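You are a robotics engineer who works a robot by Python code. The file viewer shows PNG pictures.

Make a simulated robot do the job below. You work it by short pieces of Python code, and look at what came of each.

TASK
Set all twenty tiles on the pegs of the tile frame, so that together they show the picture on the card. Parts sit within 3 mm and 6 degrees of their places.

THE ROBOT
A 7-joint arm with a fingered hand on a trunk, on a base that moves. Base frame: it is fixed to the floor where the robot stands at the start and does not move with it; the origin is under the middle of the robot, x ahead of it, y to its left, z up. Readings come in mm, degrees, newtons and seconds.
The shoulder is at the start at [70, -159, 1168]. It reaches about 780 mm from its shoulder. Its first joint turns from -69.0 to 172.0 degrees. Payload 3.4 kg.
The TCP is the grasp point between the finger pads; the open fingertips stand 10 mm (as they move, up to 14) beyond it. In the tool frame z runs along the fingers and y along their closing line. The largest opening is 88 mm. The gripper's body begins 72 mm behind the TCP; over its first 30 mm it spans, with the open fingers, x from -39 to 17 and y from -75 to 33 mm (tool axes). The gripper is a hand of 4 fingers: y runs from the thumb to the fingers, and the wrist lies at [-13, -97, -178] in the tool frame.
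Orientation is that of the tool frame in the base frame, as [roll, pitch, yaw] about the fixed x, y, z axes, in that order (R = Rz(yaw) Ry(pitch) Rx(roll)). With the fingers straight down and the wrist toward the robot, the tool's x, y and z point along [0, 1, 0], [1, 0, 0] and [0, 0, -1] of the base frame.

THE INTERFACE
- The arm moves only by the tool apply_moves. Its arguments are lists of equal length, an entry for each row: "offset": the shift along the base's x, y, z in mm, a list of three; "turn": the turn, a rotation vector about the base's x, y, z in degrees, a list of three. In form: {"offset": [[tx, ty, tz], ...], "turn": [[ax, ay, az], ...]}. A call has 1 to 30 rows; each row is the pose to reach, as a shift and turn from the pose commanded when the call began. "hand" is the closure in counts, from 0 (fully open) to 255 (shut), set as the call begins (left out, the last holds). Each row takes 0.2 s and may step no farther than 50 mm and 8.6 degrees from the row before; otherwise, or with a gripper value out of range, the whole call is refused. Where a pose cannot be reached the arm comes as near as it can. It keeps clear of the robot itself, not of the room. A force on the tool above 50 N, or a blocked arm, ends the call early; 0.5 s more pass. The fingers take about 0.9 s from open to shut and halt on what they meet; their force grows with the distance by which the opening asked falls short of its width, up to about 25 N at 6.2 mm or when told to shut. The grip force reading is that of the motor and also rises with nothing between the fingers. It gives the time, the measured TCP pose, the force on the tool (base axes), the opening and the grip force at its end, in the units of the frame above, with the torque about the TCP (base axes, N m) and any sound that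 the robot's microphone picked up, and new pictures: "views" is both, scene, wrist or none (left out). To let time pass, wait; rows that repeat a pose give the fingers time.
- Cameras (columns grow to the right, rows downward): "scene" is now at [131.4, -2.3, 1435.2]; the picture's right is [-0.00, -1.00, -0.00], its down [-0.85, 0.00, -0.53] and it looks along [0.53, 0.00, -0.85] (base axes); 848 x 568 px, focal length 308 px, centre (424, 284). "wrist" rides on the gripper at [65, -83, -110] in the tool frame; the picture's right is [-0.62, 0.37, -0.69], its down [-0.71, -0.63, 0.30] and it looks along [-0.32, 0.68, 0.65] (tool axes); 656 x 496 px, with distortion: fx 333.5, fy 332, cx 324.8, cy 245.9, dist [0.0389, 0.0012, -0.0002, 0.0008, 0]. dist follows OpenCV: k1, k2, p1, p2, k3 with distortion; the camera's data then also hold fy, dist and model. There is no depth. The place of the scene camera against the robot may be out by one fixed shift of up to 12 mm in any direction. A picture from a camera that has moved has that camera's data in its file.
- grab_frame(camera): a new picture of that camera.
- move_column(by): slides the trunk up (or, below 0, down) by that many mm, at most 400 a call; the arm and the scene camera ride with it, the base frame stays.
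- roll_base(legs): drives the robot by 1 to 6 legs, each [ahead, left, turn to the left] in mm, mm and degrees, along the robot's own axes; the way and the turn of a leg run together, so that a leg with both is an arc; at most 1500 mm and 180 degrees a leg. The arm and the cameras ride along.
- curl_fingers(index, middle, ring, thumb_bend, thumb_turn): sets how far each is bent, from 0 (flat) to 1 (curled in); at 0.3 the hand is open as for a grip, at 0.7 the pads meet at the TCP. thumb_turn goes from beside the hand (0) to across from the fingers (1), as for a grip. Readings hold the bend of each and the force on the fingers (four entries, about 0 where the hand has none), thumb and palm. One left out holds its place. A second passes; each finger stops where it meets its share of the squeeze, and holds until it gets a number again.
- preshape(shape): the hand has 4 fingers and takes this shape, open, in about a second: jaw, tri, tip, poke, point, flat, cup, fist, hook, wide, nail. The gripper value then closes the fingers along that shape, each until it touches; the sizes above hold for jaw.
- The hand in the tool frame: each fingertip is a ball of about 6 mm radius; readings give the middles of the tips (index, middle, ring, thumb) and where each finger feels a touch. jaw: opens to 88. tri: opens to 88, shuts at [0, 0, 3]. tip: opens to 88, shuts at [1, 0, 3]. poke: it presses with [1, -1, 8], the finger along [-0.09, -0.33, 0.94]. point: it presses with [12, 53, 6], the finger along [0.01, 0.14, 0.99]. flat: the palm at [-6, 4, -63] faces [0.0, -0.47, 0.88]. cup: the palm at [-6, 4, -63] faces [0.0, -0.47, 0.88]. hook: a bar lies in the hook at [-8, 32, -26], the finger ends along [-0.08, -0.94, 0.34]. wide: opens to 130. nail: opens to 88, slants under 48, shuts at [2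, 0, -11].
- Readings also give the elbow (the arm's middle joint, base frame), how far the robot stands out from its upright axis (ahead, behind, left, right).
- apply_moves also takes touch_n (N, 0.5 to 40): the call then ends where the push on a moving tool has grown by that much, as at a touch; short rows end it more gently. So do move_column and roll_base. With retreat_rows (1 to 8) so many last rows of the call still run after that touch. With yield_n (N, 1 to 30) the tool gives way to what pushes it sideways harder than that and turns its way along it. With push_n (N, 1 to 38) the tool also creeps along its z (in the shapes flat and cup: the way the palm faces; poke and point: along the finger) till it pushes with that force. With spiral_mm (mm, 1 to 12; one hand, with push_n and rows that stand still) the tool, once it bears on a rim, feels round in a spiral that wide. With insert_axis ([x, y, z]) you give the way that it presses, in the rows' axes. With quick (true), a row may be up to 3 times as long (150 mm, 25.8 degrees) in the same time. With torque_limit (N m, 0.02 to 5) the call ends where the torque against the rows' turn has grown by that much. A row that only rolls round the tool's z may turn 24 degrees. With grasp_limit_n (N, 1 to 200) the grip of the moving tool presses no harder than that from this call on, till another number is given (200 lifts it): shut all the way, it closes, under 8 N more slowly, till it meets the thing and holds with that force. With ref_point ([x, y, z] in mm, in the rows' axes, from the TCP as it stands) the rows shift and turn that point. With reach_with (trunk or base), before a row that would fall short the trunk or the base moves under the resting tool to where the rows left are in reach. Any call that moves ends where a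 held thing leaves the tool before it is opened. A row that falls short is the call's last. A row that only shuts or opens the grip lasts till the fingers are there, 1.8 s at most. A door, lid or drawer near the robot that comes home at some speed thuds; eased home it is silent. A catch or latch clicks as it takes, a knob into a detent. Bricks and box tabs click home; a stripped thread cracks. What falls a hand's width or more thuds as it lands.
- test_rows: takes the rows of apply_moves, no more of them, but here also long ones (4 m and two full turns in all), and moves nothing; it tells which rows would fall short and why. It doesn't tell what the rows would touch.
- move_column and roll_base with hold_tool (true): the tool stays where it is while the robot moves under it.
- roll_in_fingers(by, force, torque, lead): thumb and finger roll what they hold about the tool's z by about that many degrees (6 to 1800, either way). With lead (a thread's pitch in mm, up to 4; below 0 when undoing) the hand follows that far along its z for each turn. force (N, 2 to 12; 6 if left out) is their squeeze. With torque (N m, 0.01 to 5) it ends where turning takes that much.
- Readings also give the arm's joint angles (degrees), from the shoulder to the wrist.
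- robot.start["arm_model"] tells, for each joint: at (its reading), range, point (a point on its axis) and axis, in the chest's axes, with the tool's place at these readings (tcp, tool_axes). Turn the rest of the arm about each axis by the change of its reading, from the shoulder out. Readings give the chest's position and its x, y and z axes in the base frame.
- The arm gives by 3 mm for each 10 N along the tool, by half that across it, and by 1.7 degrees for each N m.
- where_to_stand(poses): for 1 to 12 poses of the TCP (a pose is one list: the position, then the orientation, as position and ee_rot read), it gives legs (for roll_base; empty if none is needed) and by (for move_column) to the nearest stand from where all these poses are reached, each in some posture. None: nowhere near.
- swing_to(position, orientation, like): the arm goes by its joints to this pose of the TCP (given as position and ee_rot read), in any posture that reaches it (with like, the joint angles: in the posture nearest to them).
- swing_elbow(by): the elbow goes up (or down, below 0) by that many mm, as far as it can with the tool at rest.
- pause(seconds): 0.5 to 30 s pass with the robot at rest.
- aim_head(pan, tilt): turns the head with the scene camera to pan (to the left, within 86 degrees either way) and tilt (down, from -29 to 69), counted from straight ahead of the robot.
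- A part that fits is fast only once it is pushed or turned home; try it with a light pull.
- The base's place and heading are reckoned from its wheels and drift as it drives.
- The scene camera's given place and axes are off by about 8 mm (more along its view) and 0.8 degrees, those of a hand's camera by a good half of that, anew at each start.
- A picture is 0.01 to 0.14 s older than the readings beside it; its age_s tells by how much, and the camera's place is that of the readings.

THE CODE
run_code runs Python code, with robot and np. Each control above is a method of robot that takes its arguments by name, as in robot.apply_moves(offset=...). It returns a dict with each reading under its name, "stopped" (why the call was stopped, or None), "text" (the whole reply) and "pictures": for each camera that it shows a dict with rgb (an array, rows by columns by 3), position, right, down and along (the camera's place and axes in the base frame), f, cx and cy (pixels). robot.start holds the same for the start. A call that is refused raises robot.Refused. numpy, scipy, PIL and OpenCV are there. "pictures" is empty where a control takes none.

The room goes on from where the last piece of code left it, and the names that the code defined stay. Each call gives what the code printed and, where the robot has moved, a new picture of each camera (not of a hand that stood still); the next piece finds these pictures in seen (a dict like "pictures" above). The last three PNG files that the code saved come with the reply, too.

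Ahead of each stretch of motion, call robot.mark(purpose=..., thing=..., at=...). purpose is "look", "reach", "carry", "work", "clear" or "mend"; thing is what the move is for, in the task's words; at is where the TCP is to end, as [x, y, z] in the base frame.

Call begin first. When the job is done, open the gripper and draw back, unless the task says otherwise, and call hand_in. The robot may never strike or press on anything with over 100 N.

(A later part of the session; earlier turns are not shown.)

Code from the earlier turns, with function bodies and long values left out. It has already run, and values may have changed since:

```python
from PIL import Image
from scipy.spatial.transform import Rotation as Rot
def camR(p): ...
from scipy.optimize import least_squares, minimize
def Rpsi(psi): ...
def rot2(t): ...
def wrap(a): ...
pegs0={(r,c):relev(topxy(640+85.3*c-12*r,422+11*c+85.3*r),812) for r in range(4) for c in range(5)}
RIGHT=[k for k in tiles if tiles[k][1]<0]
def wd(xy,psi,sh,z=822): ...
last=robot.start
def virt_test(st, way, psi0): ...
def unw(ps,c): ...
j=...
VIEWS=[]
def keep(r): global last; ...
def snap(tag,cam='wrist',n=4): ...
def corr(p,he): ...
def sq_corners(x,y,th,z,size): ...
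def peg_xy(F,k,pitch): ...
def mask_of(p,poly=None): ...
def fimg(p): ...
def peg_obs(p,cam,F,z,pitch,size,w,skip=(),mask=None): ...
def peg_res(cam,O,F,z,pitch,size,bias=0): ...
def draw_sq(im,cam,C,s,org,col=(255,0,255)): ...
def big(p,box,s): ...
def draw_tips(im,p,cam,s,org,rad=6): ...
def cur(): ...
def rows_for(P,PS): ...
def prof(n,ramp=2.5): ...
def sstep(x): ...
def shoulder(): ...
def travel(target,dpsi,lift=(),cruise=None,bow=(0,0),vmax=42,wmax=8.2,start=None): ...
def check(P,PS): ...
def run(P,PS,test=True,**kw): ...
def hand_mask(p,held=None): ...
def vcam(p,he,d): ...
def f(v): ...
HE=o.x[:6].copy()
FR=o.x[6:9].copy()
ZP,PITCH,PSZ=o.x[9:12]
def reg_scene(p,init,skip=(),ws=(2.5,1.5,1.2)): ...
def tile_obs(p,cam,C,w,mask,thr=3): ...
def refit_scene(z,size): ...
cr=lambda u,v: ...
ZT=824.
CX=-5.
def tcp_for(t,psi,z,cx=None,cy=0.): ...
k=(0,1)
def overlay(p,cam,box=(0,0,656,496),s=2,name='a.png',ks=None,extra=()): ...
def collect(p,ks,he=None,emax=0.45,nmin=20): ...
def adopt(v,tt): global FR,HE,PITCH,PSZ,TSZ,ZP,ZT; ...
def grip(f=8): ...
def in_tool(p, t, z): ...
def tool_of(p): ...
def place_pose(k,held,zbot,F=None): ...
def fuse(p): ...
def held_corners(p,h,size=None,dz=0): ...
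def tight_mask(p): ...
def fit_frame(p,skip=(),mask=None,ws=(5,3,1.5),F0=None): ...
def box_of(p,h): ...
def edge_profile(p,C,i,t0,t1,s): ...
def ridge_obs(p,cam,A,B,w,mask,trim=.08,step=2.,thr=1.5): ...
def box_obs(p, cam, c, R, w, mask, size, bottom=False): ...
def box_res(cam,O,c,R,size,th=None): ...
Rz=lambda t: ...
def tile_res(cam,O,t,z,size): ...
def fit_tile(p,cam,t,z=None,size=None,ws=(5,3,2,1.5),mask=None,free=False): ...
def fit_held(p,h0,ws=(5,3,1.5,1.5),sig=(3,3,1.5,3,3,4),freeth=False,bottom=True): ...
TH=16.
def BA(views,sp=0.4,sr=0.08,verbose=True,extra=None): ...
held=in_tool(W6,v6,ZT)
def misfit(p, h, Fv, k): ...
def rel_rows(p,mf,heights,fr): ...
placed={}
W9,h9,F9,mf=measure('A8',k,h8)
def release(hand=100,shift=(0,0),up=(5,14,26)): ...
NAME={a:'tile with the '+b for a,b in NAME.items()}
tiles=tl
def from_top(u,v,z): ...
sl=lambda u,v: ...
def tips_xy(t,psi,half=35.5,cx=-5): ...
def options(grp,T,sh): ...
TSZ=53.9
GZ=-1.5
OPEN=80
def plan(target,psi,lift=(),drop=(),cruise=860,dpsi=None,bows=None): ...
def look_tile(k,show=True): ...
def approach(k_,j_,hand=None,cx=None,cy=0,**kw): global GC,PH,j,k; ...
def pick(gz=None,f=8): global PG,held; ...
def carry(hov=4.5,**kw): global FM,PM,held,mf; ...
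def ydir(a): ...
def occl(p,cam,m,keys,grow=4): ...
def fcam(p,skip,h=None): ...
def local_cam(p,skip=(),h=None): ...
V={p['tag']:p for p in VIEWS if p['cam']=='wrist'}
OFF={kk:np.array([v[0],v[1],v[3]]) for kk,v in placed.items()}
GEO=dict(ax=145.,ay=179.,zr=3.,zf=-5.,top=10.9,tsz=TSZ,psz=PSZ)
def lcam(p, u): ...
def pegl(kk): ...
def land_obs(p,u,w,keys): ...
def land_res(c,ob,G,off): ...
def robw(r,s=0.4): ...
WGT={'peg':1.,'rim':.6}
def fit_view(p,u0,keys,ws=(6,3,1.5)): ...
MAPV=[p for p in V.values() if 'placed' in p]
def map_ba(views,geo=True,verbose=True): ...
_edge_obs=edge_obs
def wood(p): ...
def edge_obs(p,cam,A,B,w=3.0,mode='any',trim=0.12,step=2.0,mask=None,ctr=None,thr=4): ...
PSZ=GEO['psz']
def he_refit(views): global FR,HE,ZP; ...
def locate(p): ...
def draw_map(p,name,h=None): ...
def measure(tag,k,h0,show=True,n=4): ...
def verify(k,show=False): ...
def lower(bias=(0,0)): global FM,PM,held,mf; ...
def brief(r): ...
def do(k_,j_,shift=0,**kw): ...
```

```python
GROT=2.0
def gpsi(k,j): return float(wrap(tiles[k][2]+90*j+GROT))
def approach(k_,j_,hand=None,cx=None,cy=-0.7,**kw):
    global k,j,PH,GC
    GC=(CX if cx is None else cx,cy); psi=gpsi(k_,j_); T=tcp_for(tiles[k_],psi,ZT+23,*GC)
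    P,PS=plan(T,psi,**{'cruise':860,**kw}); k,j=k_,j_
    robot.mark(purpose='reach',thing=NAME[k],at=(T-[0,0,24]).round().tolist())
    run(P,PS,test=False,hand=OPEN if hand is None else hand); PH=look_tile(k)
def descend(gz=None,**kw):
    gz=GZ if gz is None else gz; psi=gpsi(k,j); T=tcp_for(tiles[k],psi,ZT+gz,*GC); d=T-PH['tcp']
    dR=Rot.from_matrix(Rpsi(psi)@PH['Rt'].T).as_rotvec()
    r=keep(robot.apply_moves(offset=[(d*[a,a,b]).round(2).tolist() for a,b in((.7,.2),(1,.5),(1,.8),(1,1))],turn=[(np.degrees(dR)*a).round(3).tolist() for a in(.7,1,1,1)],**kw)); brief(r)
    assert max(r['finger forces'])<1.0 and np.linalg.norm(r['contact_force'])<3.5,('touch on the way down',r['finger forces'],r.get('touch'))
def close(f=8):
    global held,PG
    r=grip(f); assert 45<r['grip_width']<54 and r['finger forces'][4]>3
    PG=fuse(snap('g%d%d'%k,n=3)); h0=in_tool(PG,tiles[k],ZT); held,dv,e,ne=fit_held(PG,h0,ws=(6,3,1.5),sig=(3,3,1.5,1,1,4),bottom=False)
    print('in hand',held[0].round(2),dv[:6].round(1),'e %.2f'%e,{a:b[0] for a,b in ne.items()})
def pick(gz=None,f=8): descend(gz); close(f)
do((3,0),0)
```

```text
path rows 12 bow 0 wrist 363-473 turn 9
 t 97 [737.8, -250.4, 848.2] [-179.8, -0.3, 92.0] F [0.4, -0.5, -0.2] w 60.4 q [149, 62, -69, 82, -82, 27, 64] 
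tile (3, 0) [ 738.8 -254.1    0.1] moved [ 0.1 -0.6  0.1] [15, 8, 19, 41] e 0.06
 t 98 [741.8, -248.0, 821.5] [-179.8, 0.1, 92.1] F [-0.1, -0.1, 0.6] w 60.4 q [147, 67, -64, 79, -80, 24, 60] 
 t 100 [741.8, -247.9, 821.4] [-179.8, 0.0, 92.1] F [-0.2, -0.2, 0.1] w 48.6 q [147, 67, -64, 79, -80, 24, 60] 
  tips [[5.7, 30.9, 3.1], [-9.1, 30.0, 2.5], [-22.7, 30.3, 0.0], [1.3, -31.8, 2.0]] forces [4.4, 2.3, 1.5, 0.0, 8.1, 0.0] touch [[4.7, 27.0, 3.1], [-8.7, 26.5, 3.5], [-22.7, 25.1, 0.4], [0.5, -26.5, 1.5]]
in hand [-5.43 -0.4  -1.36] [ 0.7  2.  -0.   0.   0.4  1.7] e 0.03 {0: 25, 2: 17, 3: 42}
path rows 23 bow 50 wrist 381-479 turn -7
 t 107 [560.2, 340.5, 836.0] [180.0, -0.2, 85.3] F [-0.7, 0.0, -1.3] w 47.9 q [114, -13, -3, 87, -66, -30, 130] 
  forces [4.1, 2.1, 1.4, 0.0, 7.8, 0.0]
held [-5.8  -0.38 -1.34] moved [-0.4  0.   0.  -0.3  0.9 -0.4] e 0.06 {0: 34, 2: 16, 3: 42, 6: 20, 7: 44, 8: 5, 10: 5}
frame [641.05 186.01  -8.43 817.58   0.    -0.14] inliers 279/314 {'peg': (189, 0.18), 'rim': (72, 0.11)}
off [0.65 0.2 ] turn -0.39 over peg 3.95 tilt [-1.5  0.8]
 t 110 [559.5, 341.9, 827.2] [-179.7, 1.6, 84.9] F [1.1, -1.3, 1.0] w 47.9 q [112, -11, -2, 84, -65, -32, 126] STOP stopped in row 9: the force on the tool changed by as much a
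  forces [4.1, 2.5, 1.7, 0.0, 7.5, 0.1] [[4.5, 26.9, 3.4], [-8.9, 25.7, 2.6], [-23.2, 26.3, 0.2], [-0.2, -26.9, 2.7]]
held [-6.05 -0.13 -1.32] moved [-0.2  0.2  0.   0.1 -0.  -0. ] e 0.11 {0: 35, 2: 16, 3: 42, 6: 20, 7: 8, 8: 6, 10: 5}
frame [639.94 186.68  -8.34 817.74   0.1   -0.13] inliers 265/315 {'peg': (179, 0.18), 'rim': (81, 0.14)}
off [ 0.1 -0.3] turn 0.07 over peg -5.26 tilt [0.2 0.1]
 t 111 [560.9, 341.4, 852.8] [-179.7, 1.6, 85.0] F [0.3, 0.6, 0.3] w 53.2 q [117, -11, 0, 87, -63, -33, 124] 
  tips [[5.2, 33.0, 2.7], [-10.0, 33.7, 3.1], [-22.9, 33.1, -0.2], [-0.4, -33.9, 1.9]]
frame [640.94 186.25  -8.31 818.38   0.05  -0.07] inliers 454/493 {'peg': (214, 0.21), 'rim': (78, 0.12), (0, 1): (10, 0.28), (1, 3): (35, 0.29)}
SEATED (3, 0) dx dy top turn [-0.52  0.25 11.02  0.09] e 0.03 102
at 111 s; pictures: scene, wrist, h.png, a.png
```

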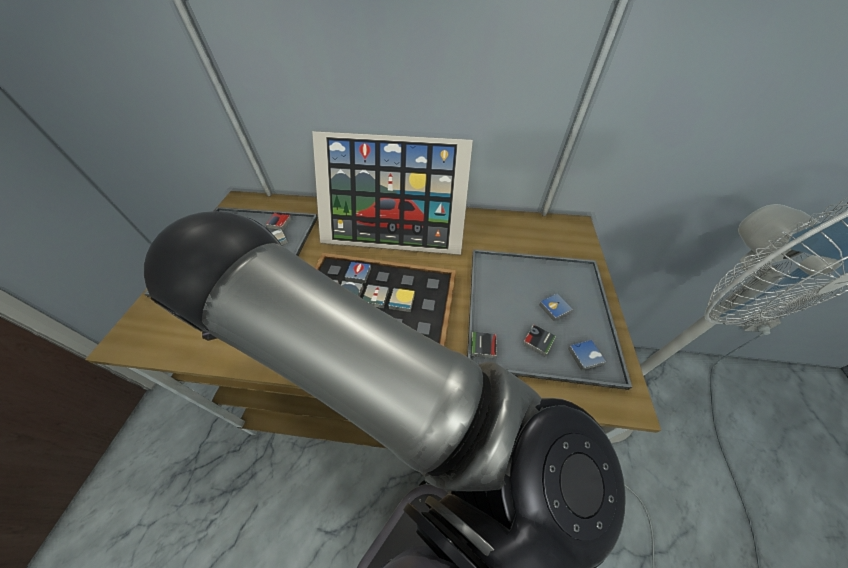

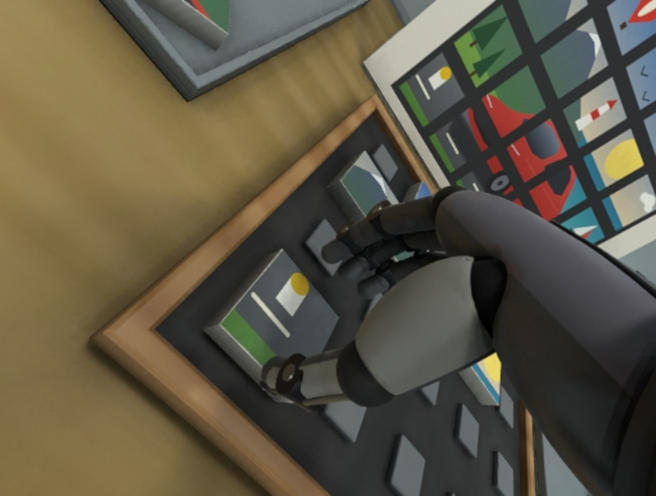

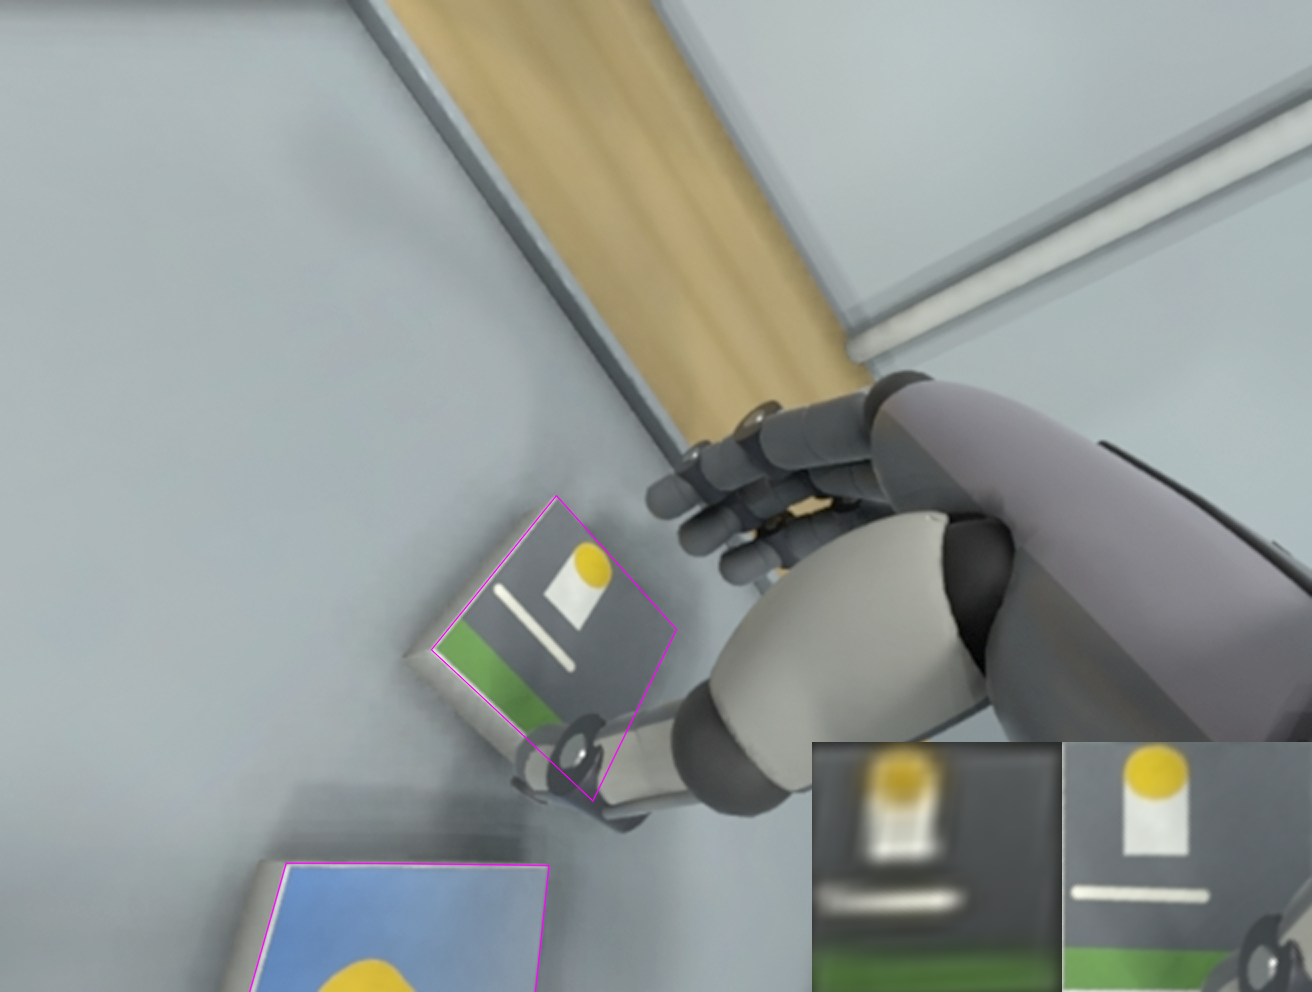

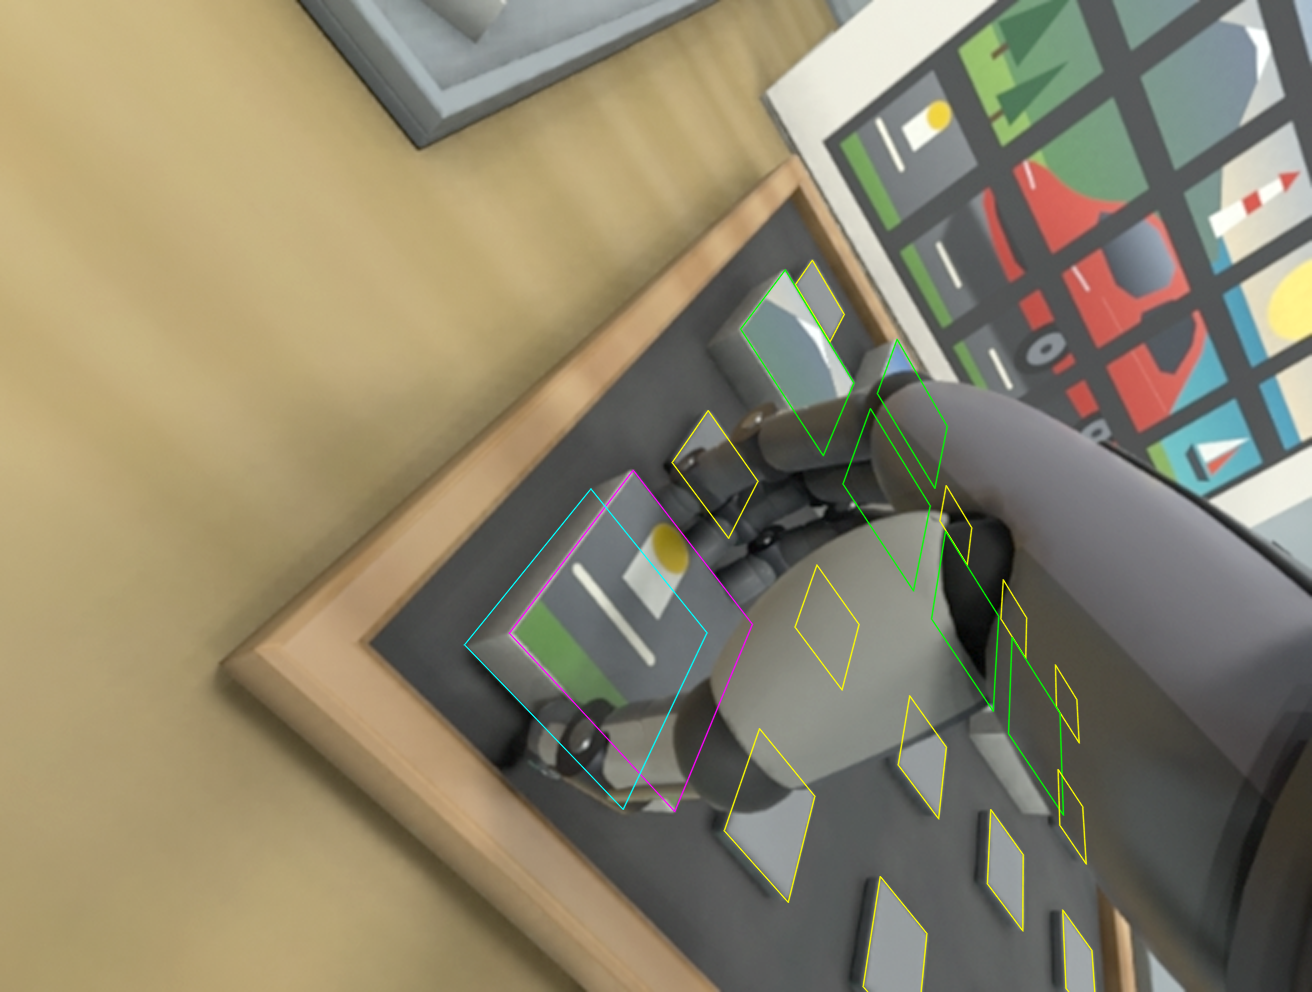

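```python
GROT=0.
def seq_test(items,st=None,start=None,verbose=True):
    # items: list of (k, j, turn to pick or None, turn to place or None); whole cycles through test_rows
    p0,R0,ps0=cur(); sh=shoulder(); way=[]; p=p0; ps=ps0
    if st is not None:
        sh=np.r_[st[:2]+rot2(st[2])@[70,-157.],st[3]]; p,ps=start
    psS=ps
    for it in items:
        kk,jj=it[:2]
        for leg,(T,a) in enumerate(((tcp_for(tiles[kk],gpsi(kk,jj),ZT+10),gpsi(kk,jj)),(tcp_for(peg_xy(FR,kk,68),FR[2]+2+90*jj,835),FR[2]+2+90*jj))):
            a=it[2+leg] if len(it)>2 and it[2+leg] is not None else unw(a,20)
            d=T[:2]-p[:2]; n=np.array([-d[1],d[0]])/max(1,np.linalg.norm(d)); n*=np.sign(n@((T[:2]+p[:2])/2-sh[:2])); h=np.linspace(0,1,13)[1:]
            for b in (0,25,-25,50,-50,80,-80,110,140):
                Q=p+np.outer(h,T-p); Q[:,:2]+=np.outer(4*h*(1-h),n*b); Q[:-1,2]=860; A=ps+h*(a-ps); D=np.array([wd(q[:2],x,sh,q[2]) for q,x in zip(Q,A)]); D0=wd(p[:2],ps,sh,p[2])
                if D.min()>=min(340,D0-3,D[-1]-3) and D.max()<=max(558,D0+2,D[-1]+2): break
            way+=[tuple(Q[i])+(A[i],) for i in(2,5,8,11)]; p,ps=T,a
    if st is None:
        st=np.r_[last['robot x, y, heading'],last['chest position'][2]]
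    return virt_test(st,way,psS)
for it in ([((0,3),0)],[((0,3),0),((0,4),3)],[((0,3),0),((3,3),3)],[((0,3),0),((3,3),1)],[((0,3),0),((3,3),1),((3,1),3,176,262)],[((0,3),0),((3,3),3),((3,1),3,-184,-98)],[((0,3),0),((3,3),3),((3,1),3,176,262)],[((0,3),0),((3,1),1)],[((0,3),0),((3,1),3,176,262)],[((0,3),0),((3,1),3,-184,-98)]):
    print(it,seq_test(it))
```

```text
[((0, 3), 0)] ok
[((0, 3), 0), ((0, 4), 3)] ok
[((0, 3), 0), ((3, 3), 3)] ok
[((0, 3), 0), ((3, 3), 1)] ok
[((0, 3), 0), ((3, 3), 1), ((3, 1), 3, 176, 262)] ok
[((0, 3), 0), ((3, 3), 3), ((3, 1), 3, -184, -98)] ok
[((0, 3), 0), ((3, 3), 3), ((3, 1), 3, 176, 262)] ok
[((0, 3), 0), ((3, 1), 1)] ok
[((0, 3), 0), ((3, 1), 3, 176, 262)] ok
[((0, 3), 0), ((3, 1), 3, -184, -98)] ok
at 111 s; pictures: scene, wrist
```

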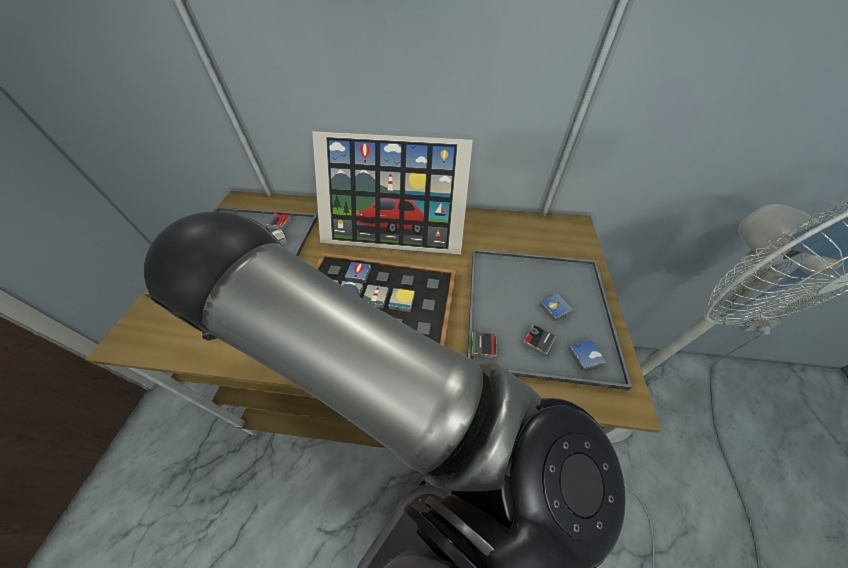

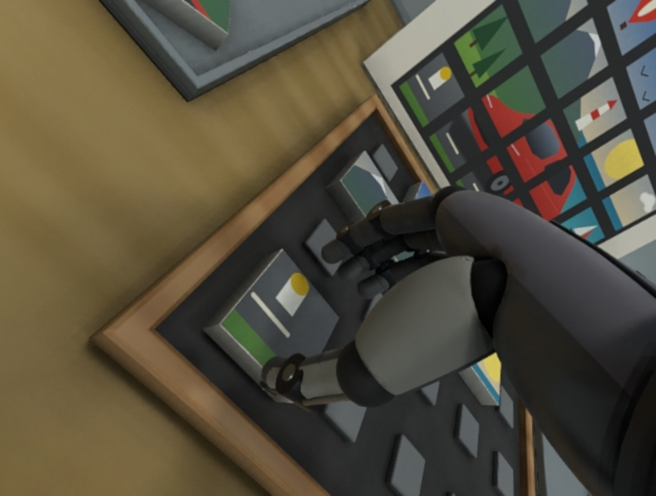

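```python
do((0,3),0,shift=0.3)
```

```text
path rows 21 bow 110 wrist 330-447 turn 22
 t 118 [529.3, -300.3, 843.7] [-179.6, -0.1, 106.7] F [0.2, -0.4, -0.6] w 58.0 q [46, 136, 51, 108, -109, 23, 30] 
tile (0, 3) [ 530.1 -306.4   16.7] moved [-0.6  0.3  0. ] [39, 9, 16, 42] e 0.04
 t 120 [528.9, -302.6, 822.2] [179.8, -0.1, 106.8] F [0.1, -0.6, 0.4] w 58.0 q [52, 135, 47, 105, -109, 22, 27] 
 t 121 [528.6, -302.6, 822.3] [179.9, -0.1, 106.8] F [-0.3, 0.2, 0.4] w 50.5 q [52, 135, 47, 105, -109, 22, 27] 
  tips [[5.0, 30.3, 1.7], [-8.6, 30.2, 3.2], [-22.6, 28.5, 1.7], [0.2, -33.2, 3.4]] forces [4.0, 1.1, 1.6, 0.0, 6.8, 0.1] touch [[5.0, 25.8, 2.9], [-8.9, 26.6, 3.2], [-22.9, 24.8, 1.2], [0.2, -28.3, 3.2]]
in hand [-4.47 -1.23  0.09] [ 0.1 -1.7  0.4  0.1  0.2  1.2] e 0.05 {0: 41, 2: 14, 3: 43}
path rows 19 bow 0 wrist 318-437 turn -24
 t 126 [734.9, 110.4, 839.1] [179.7, 0.2, 83.0] F [0.2, 0.3, -0.4] w 48.6 q [96, 76, 55, 93, -134, -60, 100] 
  forces [5.0, 1.3, 1.2, 0.0, 7.4, 0.1]
held [-4.54 -1.62  0.28] moved [-0.1 -0.4  0.2  0.2 -0.3  0.6] e 0.07 {0: 41, 2: 15, 3: 43, 6: 21, 7: 44, 8: 6, 10: 4}
frame [640.62 187.21  -8.39 818.04  -0.04  -0.1 ] inliers 420/452 {'peg': (114, 0.07), 'rim': (46, 0.16)}
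off [-0.64 -1.26] turn 0.52 over peg 5.26 tilt [0.3 0. ]
 t 129 [733.9, 108.9, 829.4] [179.8, -0.1, 83.4] F [1.2, 2.5, 1.2] w 48.5 q [94, 75, 54, 93, -134, -58, 102] STOP stopped in row 9: the force on the tool changed by as much a
  forces [4.9, 1.4, 2.2, 0.0, 7.5, 0.0] [[5.3, 25.2, 3.1], [-8.3, 24.8, 3.8], [-22.9, 24.7, 1.3], [0.6, -29.4, 2.1]]
held [-4.55 -1.5   0.35] moved [-0.   0.1  0.1 -0.2 -0.1 -0.3] e 0.07 {0: 41, 2: 14, 3: 43, 6: 5, 7: 45, 8: 6, 10: 3}
frame [640.24 186.86  -8.4  818.67   0.02  -0.05] inliers 414/447 {'peg': (118, 0.06), 'rim': (51, 0.12)}
off [0.08 0.54] turn -0.08 over peg -5.63 tilt [0.1 0. ]
 t 130 [733.3, 107.6, 855.3] [179.8, -0.2, 83.4] F [-0.4, -0.2, 1.2] w 52.7 q [98, 78, 55, 96, -133, -62, 98] 
  tips [[5.1, 32.4, 3.0], [-8.8, 31.5, 3.4], [-23.1, 34.1, 0.0], [-0.2, -34.0, 1.8]]
frame [640.69 187.22  -8.38 818.12  -0.05  -0.14] inliers 427/466 {'peg': (107, 0.09), 'rim': (49, 0.15), (0, 3): (106, 0.33)}
SEATED (0, 3) dx dy top turn [-0.39 -0.29 10.96  0.08] e 0.05 108
at 130 s; pictures: scene, wrist, h.png, a.png
```

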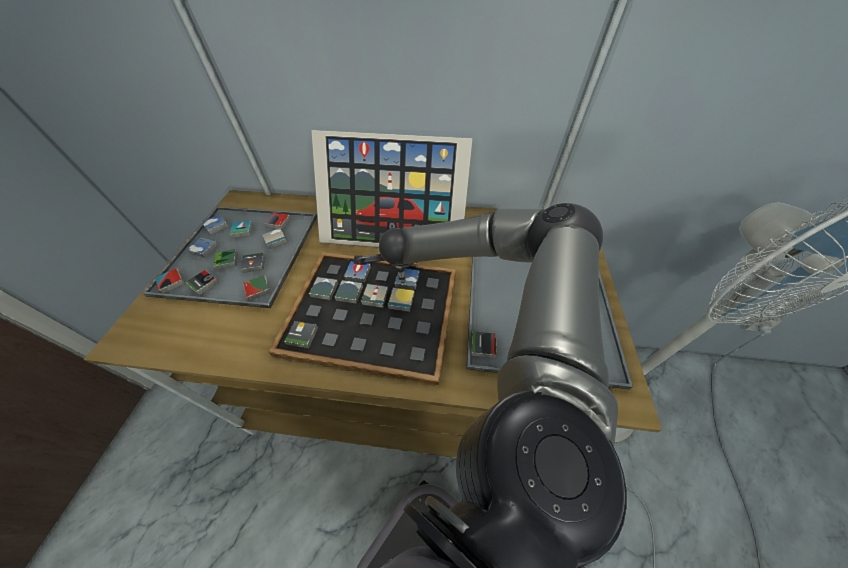

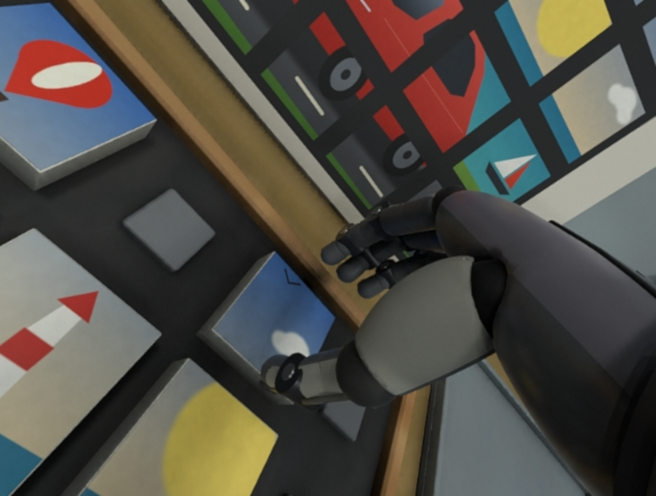

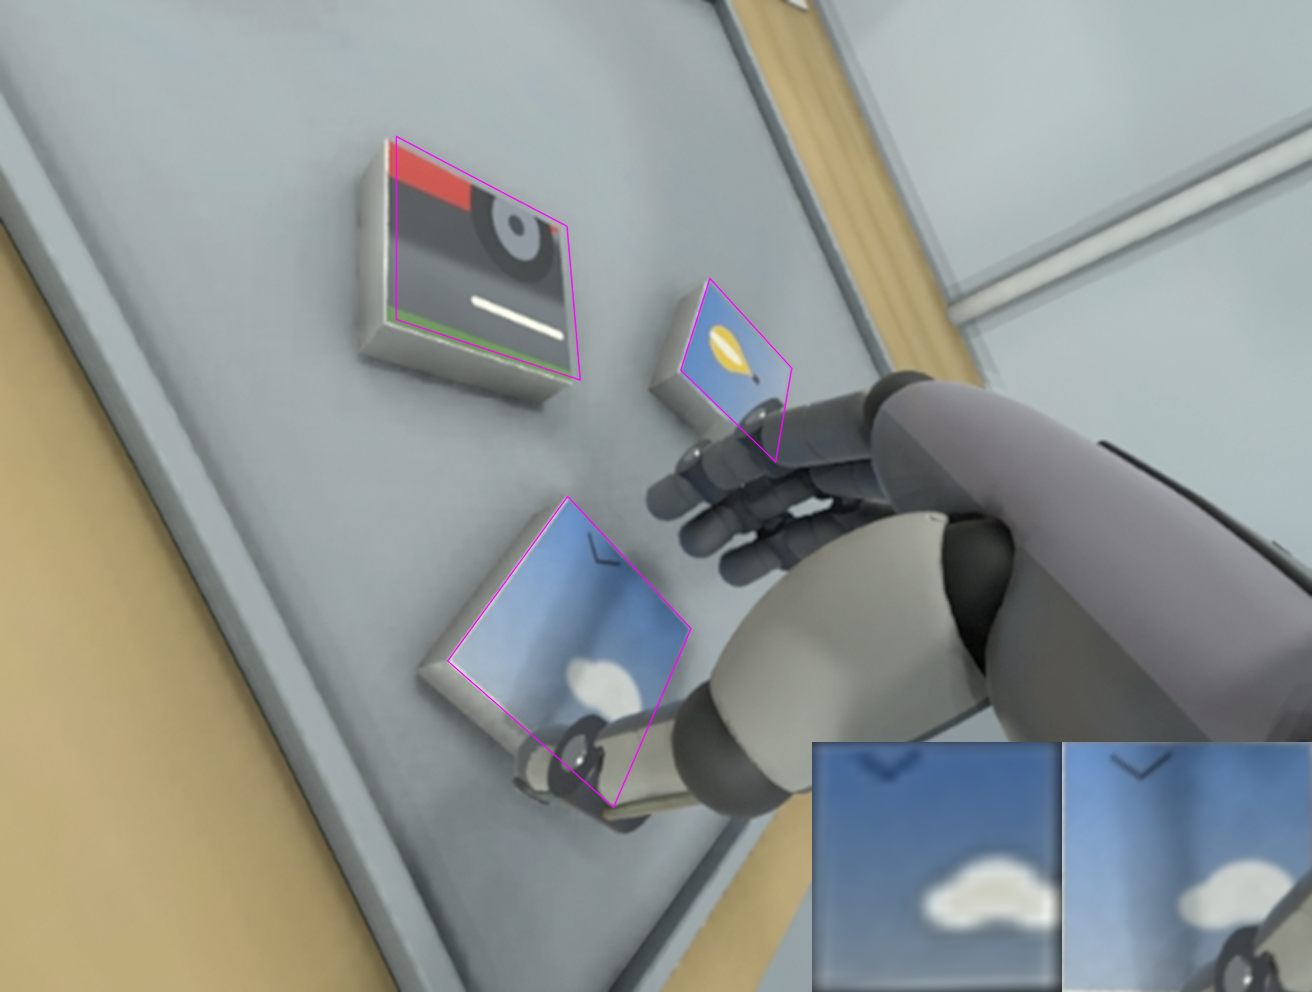

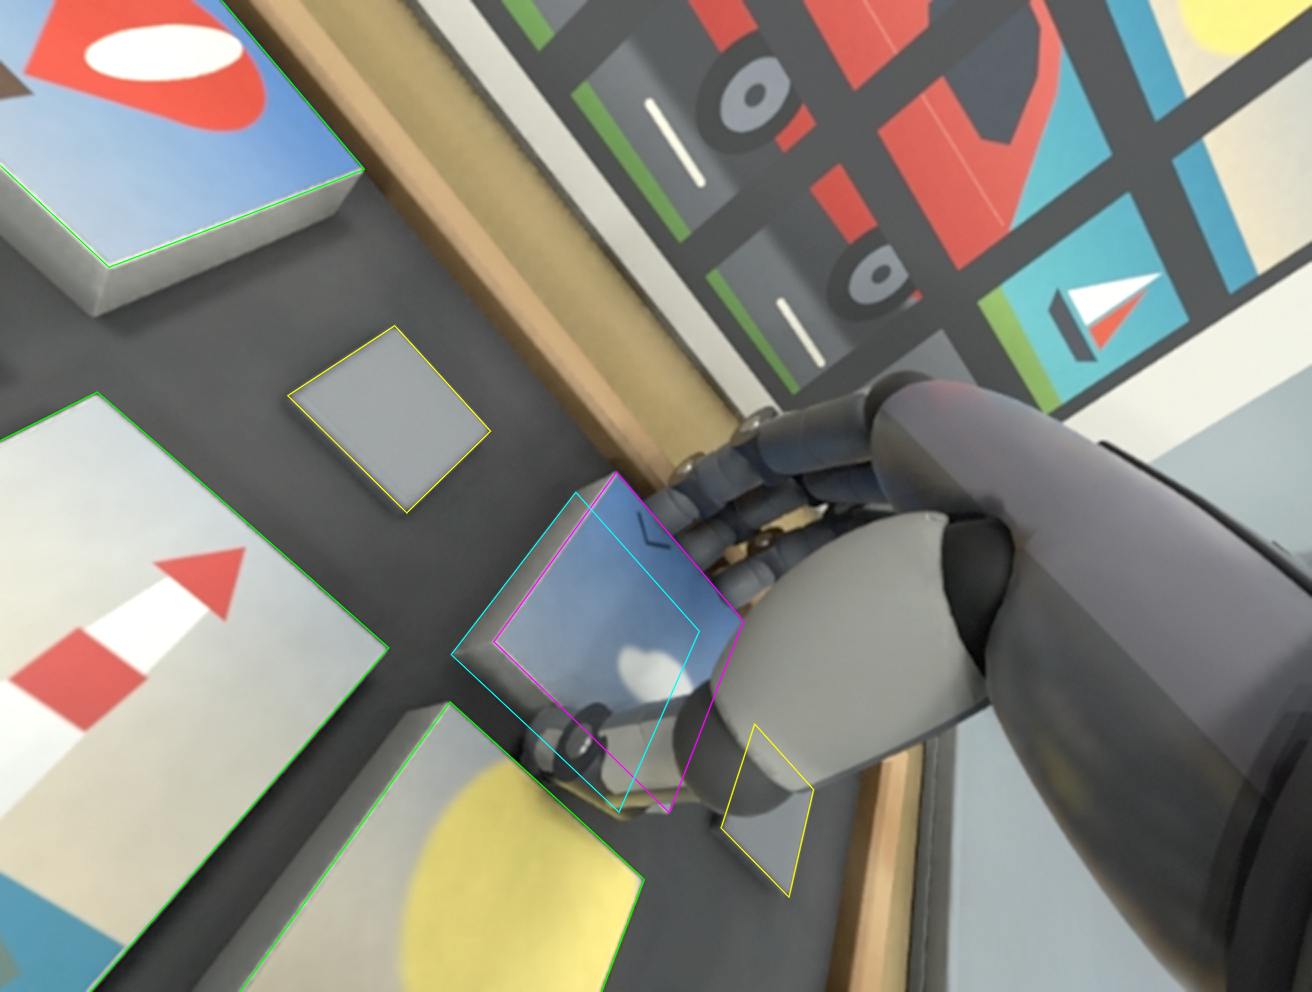

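```python
print(last['elbow'])
for kk in((3,3),):
    p=[q for q in VIEWS if q['tag']=='h03'][0]; v,O,e=fit_tile(p,corr(p,HE),tiles[kk],ws=(8,4,2,1.5)); print(kk,(v[:3]-tiles[kk]).round(1),e); tiles[kk]=v[:3]
t1=seq_test([((0,4),3),((3,3),3)]); print(t1); print(seq_test([((0,4),3),((3,1),1)]))
assert t1=='ok'
do((0,4),3,shift=0.3); print(last['elbow'])
```

```text
[517.9, -131.1, 1165.6]
(3, 3) [-3.5 -0.2 -0. ] 0.07750455620843597
[1, 2, 3, 4, 5, 6, 7, 8, 9, 10, 11, 12, 13, 14, 15, 16]row 16 (row 16: joint 6, 7 at its end (1 is at the shoulder); short by 70.0 mm and 9.0 degrees; another posture of the arm reaches the last pose; with reach_with the robo
ok
Traceback (most recent call last):
  File "code48", line 6, in <module>
    assert t1=='ok'
           ^^^^^^^^
AssertionError
at 130 s; pictures: scene, wrist
```

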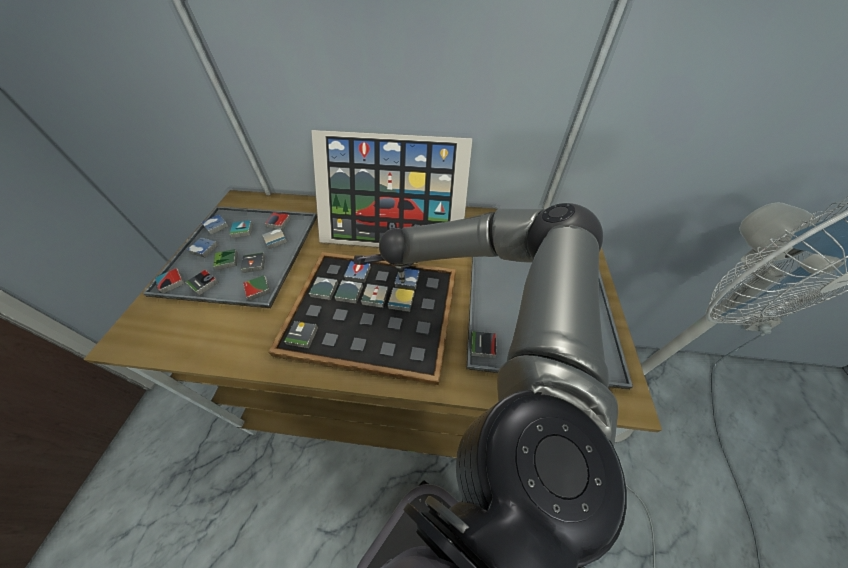

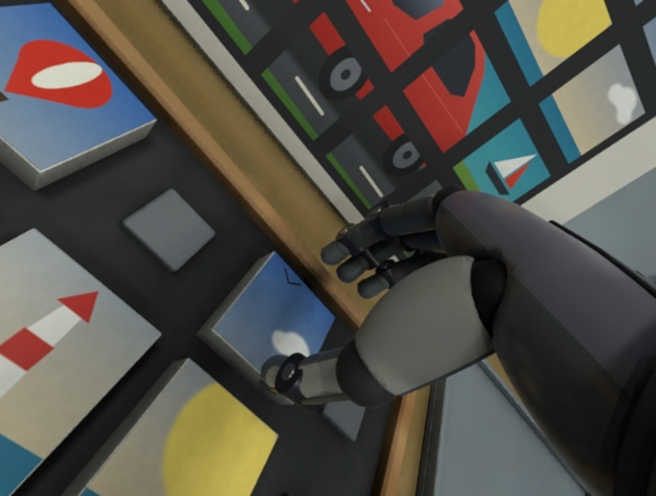

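```python
def seq(it):
    s=seq_test(it); return s if s=='ok' else s[s.index(']')+1:][:110]
for it in ([((0,4),3),((3,1),1),((3,3),1)],[((0,4),3),((3,3),1),((3,1),1)],[((0,4),3),((3,3),0),((3,1),1)],[((3,3),0),((0,4),3),((3,1),1)],[((3,3),1),((3,1),1),((0,4),3)],[((3,1),1),((3,3),1),((0,4),3)],[((0,4),3),((3,3),2,-124,-186),((3,1),3,-184,-96)],[((0,4),3),((3,1),1),((3,3),0)]):
    print(it,seq(it))
```

```text
[((0, 4), 3), ((3, 1), 1), ((3, 3), 1)] ok
[((0, 4), 3), ((3, 3), 1), ((3, 1), 1)] ok
[((0, 4), 3), ((3, 3), 0), ((3, 1), 1)] ok
[((3, 3), 0), ((0, 4), 3), ((3, 1), 1)] ok
[((3, 3), 1), ((3, 1), 1), ((0, 4), 3)] ok
[((3, 1), 1), ((3, 3), 1), ((0, 4), 3)] ok
[((0, 4), 3), ((3, 3), 2, -124, -186), ((3, 1), 3, -184, -96)] row 13, 14, 15, 16, 17, 18, 19, 20, 21, 22, 23, 24 (row 13: joint 6, 7 at its end (1 is at the shoulder); shor
[((0, 4), 3), ((3, 1), 1), ((3, 3), 0)] ok
at 130 s; pictures: scene, wrist
```

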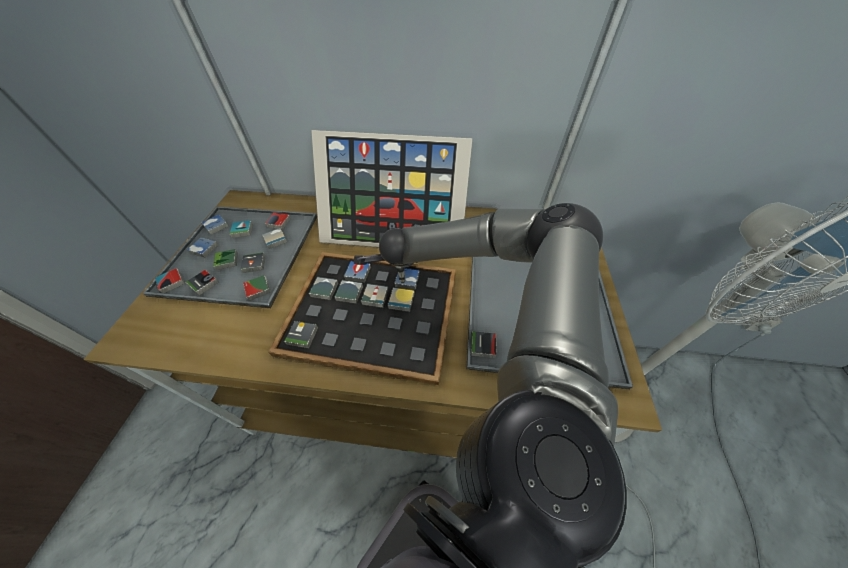

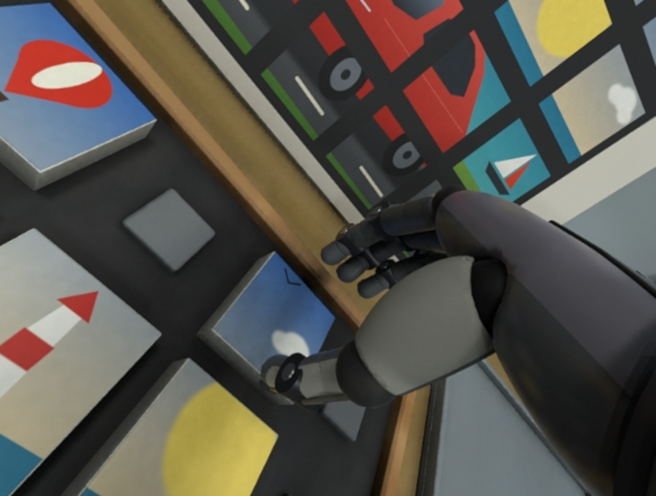

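```python
do((0,4),3,shift=0.3); print(last['elbow'])
```

```text
path rows 12 bow 0 wrist 377-452 turn 36
 t 134 [659.7, -263.6, 843.9] [180.0, 0.1, 119.0] F [0.3, 0.0, 1.2] w 58.6 q [97, 139, 64, 88, -70, -37, -40] 
tile (0, 4) [ 658.2 -267.3  119.1] moved [-0.3  0.4  0.1] [42, 26, 7, 18] e 0.05
 t 135 [655.8, -262.1, 821.1] [180.0, 0.0, 119.0] F [0.3, -0.1, -0.5] w 58.6 q [100, 138, 60, 86, -70, -35, -42] 
 t 136 [656.2, -261.8, 820.3] [180.0, 0.0, 119.0] F [0.0, 0.7, -0.6] w 49.9 q [99, 138, 60, 86, -70, -34, -42] 
  tips [[5.8, 31.2, 3.2], [-8.8, 30.8, 3.2], [-22.9, 29.8, 0.1], [1.9, -31.2, 3.1]] forces [4.1, 1.1, 1.5, 0.0, 6.9, 0.0] touch [[4.8, 26.7, 2.7], [-9.3, 27.2, 2.8], [-22.9, 26.3, -0.7], [0.4, -26.2, 3.0]]
in hand [-5.43 -0.29 -1.07] [ 1.  -0.2  0.7  0.2  0.   1.7] e 0.03 {0: 43, 1: 36, 3: 15}
path rows 23 bow 0 wrist 365-523 turn -126
 t 142 [726.4, 37.0, 838.1] [-179.9, 0.1, -6.6] F [-0.1, -0.8, 0.2] w 49.5 q [89, 60, 57, 61, -92, -93, 151] 
  forces [4.3, 2.2, 1.2, 0.0, 7.8, 0.0]
held [-5.74 -0.11 -0.6 ] moved [-0.3  0.2  0.5  0.4 -0.3 -0.4] e 0.07 {0: 42, 1: 40, 3: 13, 4: 44, 7: 19, 9: 6, 11: 5}
frame [640.65 186.53  -8.62 816.6   -0.03  -0.02] inliers 233/289 {'peg': (68, 0.28), 'rim': (70, 0.61)}
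off [ 0.2  -0.41] turn -0.80 over peg 6.27 tilt [-0.6 -0.4]
 t 145 [725.9, 36.4, 826.2] [179.6, -0.4, -7.5] F [-0.2, 0.1, 1.2] w 49.1 q [88, 58, 56, 59, -91, -91, 152] STOP stopped in row 9: the force on the tool changed by as much a
  forces [5.0, 2.0, 1.1, 0.0, 8.0, 0.0] [[4.7, 26.6, 3.0], [-9.4, 26.3, 3.2], [-23.2, 25.7, 0.2], [-0.2, -27.2, 3.7]]
held [-5.94  0.34 -0.38] moved [-0.2  0.5  0.2 -0.6 -0.3 -0.4] e 0.07 {0: 43, 1: 40, 3: 9, 4: 43, 7: 8, 9: 6}
frame [641.17 186.98  -8.55 817.27  -0.03  -0.05] inliers 204/254 {'peg': (72, 0.22), 'rim': (65, 0.72)}
off [0.52 0.67] turn -0.19 over peg -5.94 tilt [ 0.4 -0.3]
 t 146 [725.6, 35.5, 852.6] [179.6, -0.4, -7.6] F [0.1, 0.7, 0.0] w 53.5 q [92, 61, 56, 63, -92, -95, 153] 
  tips [[5.0, 32.8, 2.6], [-9.0, 32.8, 2.6], [-22.6, 32.8, -0.3], [0.3, -33.7, 2.7]]
frame [641.21 186.46  -8.34 818.39  -0.01  -0.03] inliers 273/341 {'peg': (74, 0.25), 'rim': (61, 1.27), (1, 3): (12, 0.29)}
SEATED (0, 4) dx dy top turn [-0.23 -0.85 10.86 -0.01] e 0.04 103
[536.3, -50.7, 1160.8]
at 146 s; pictures: scene, wrist, h.png, a.png
```

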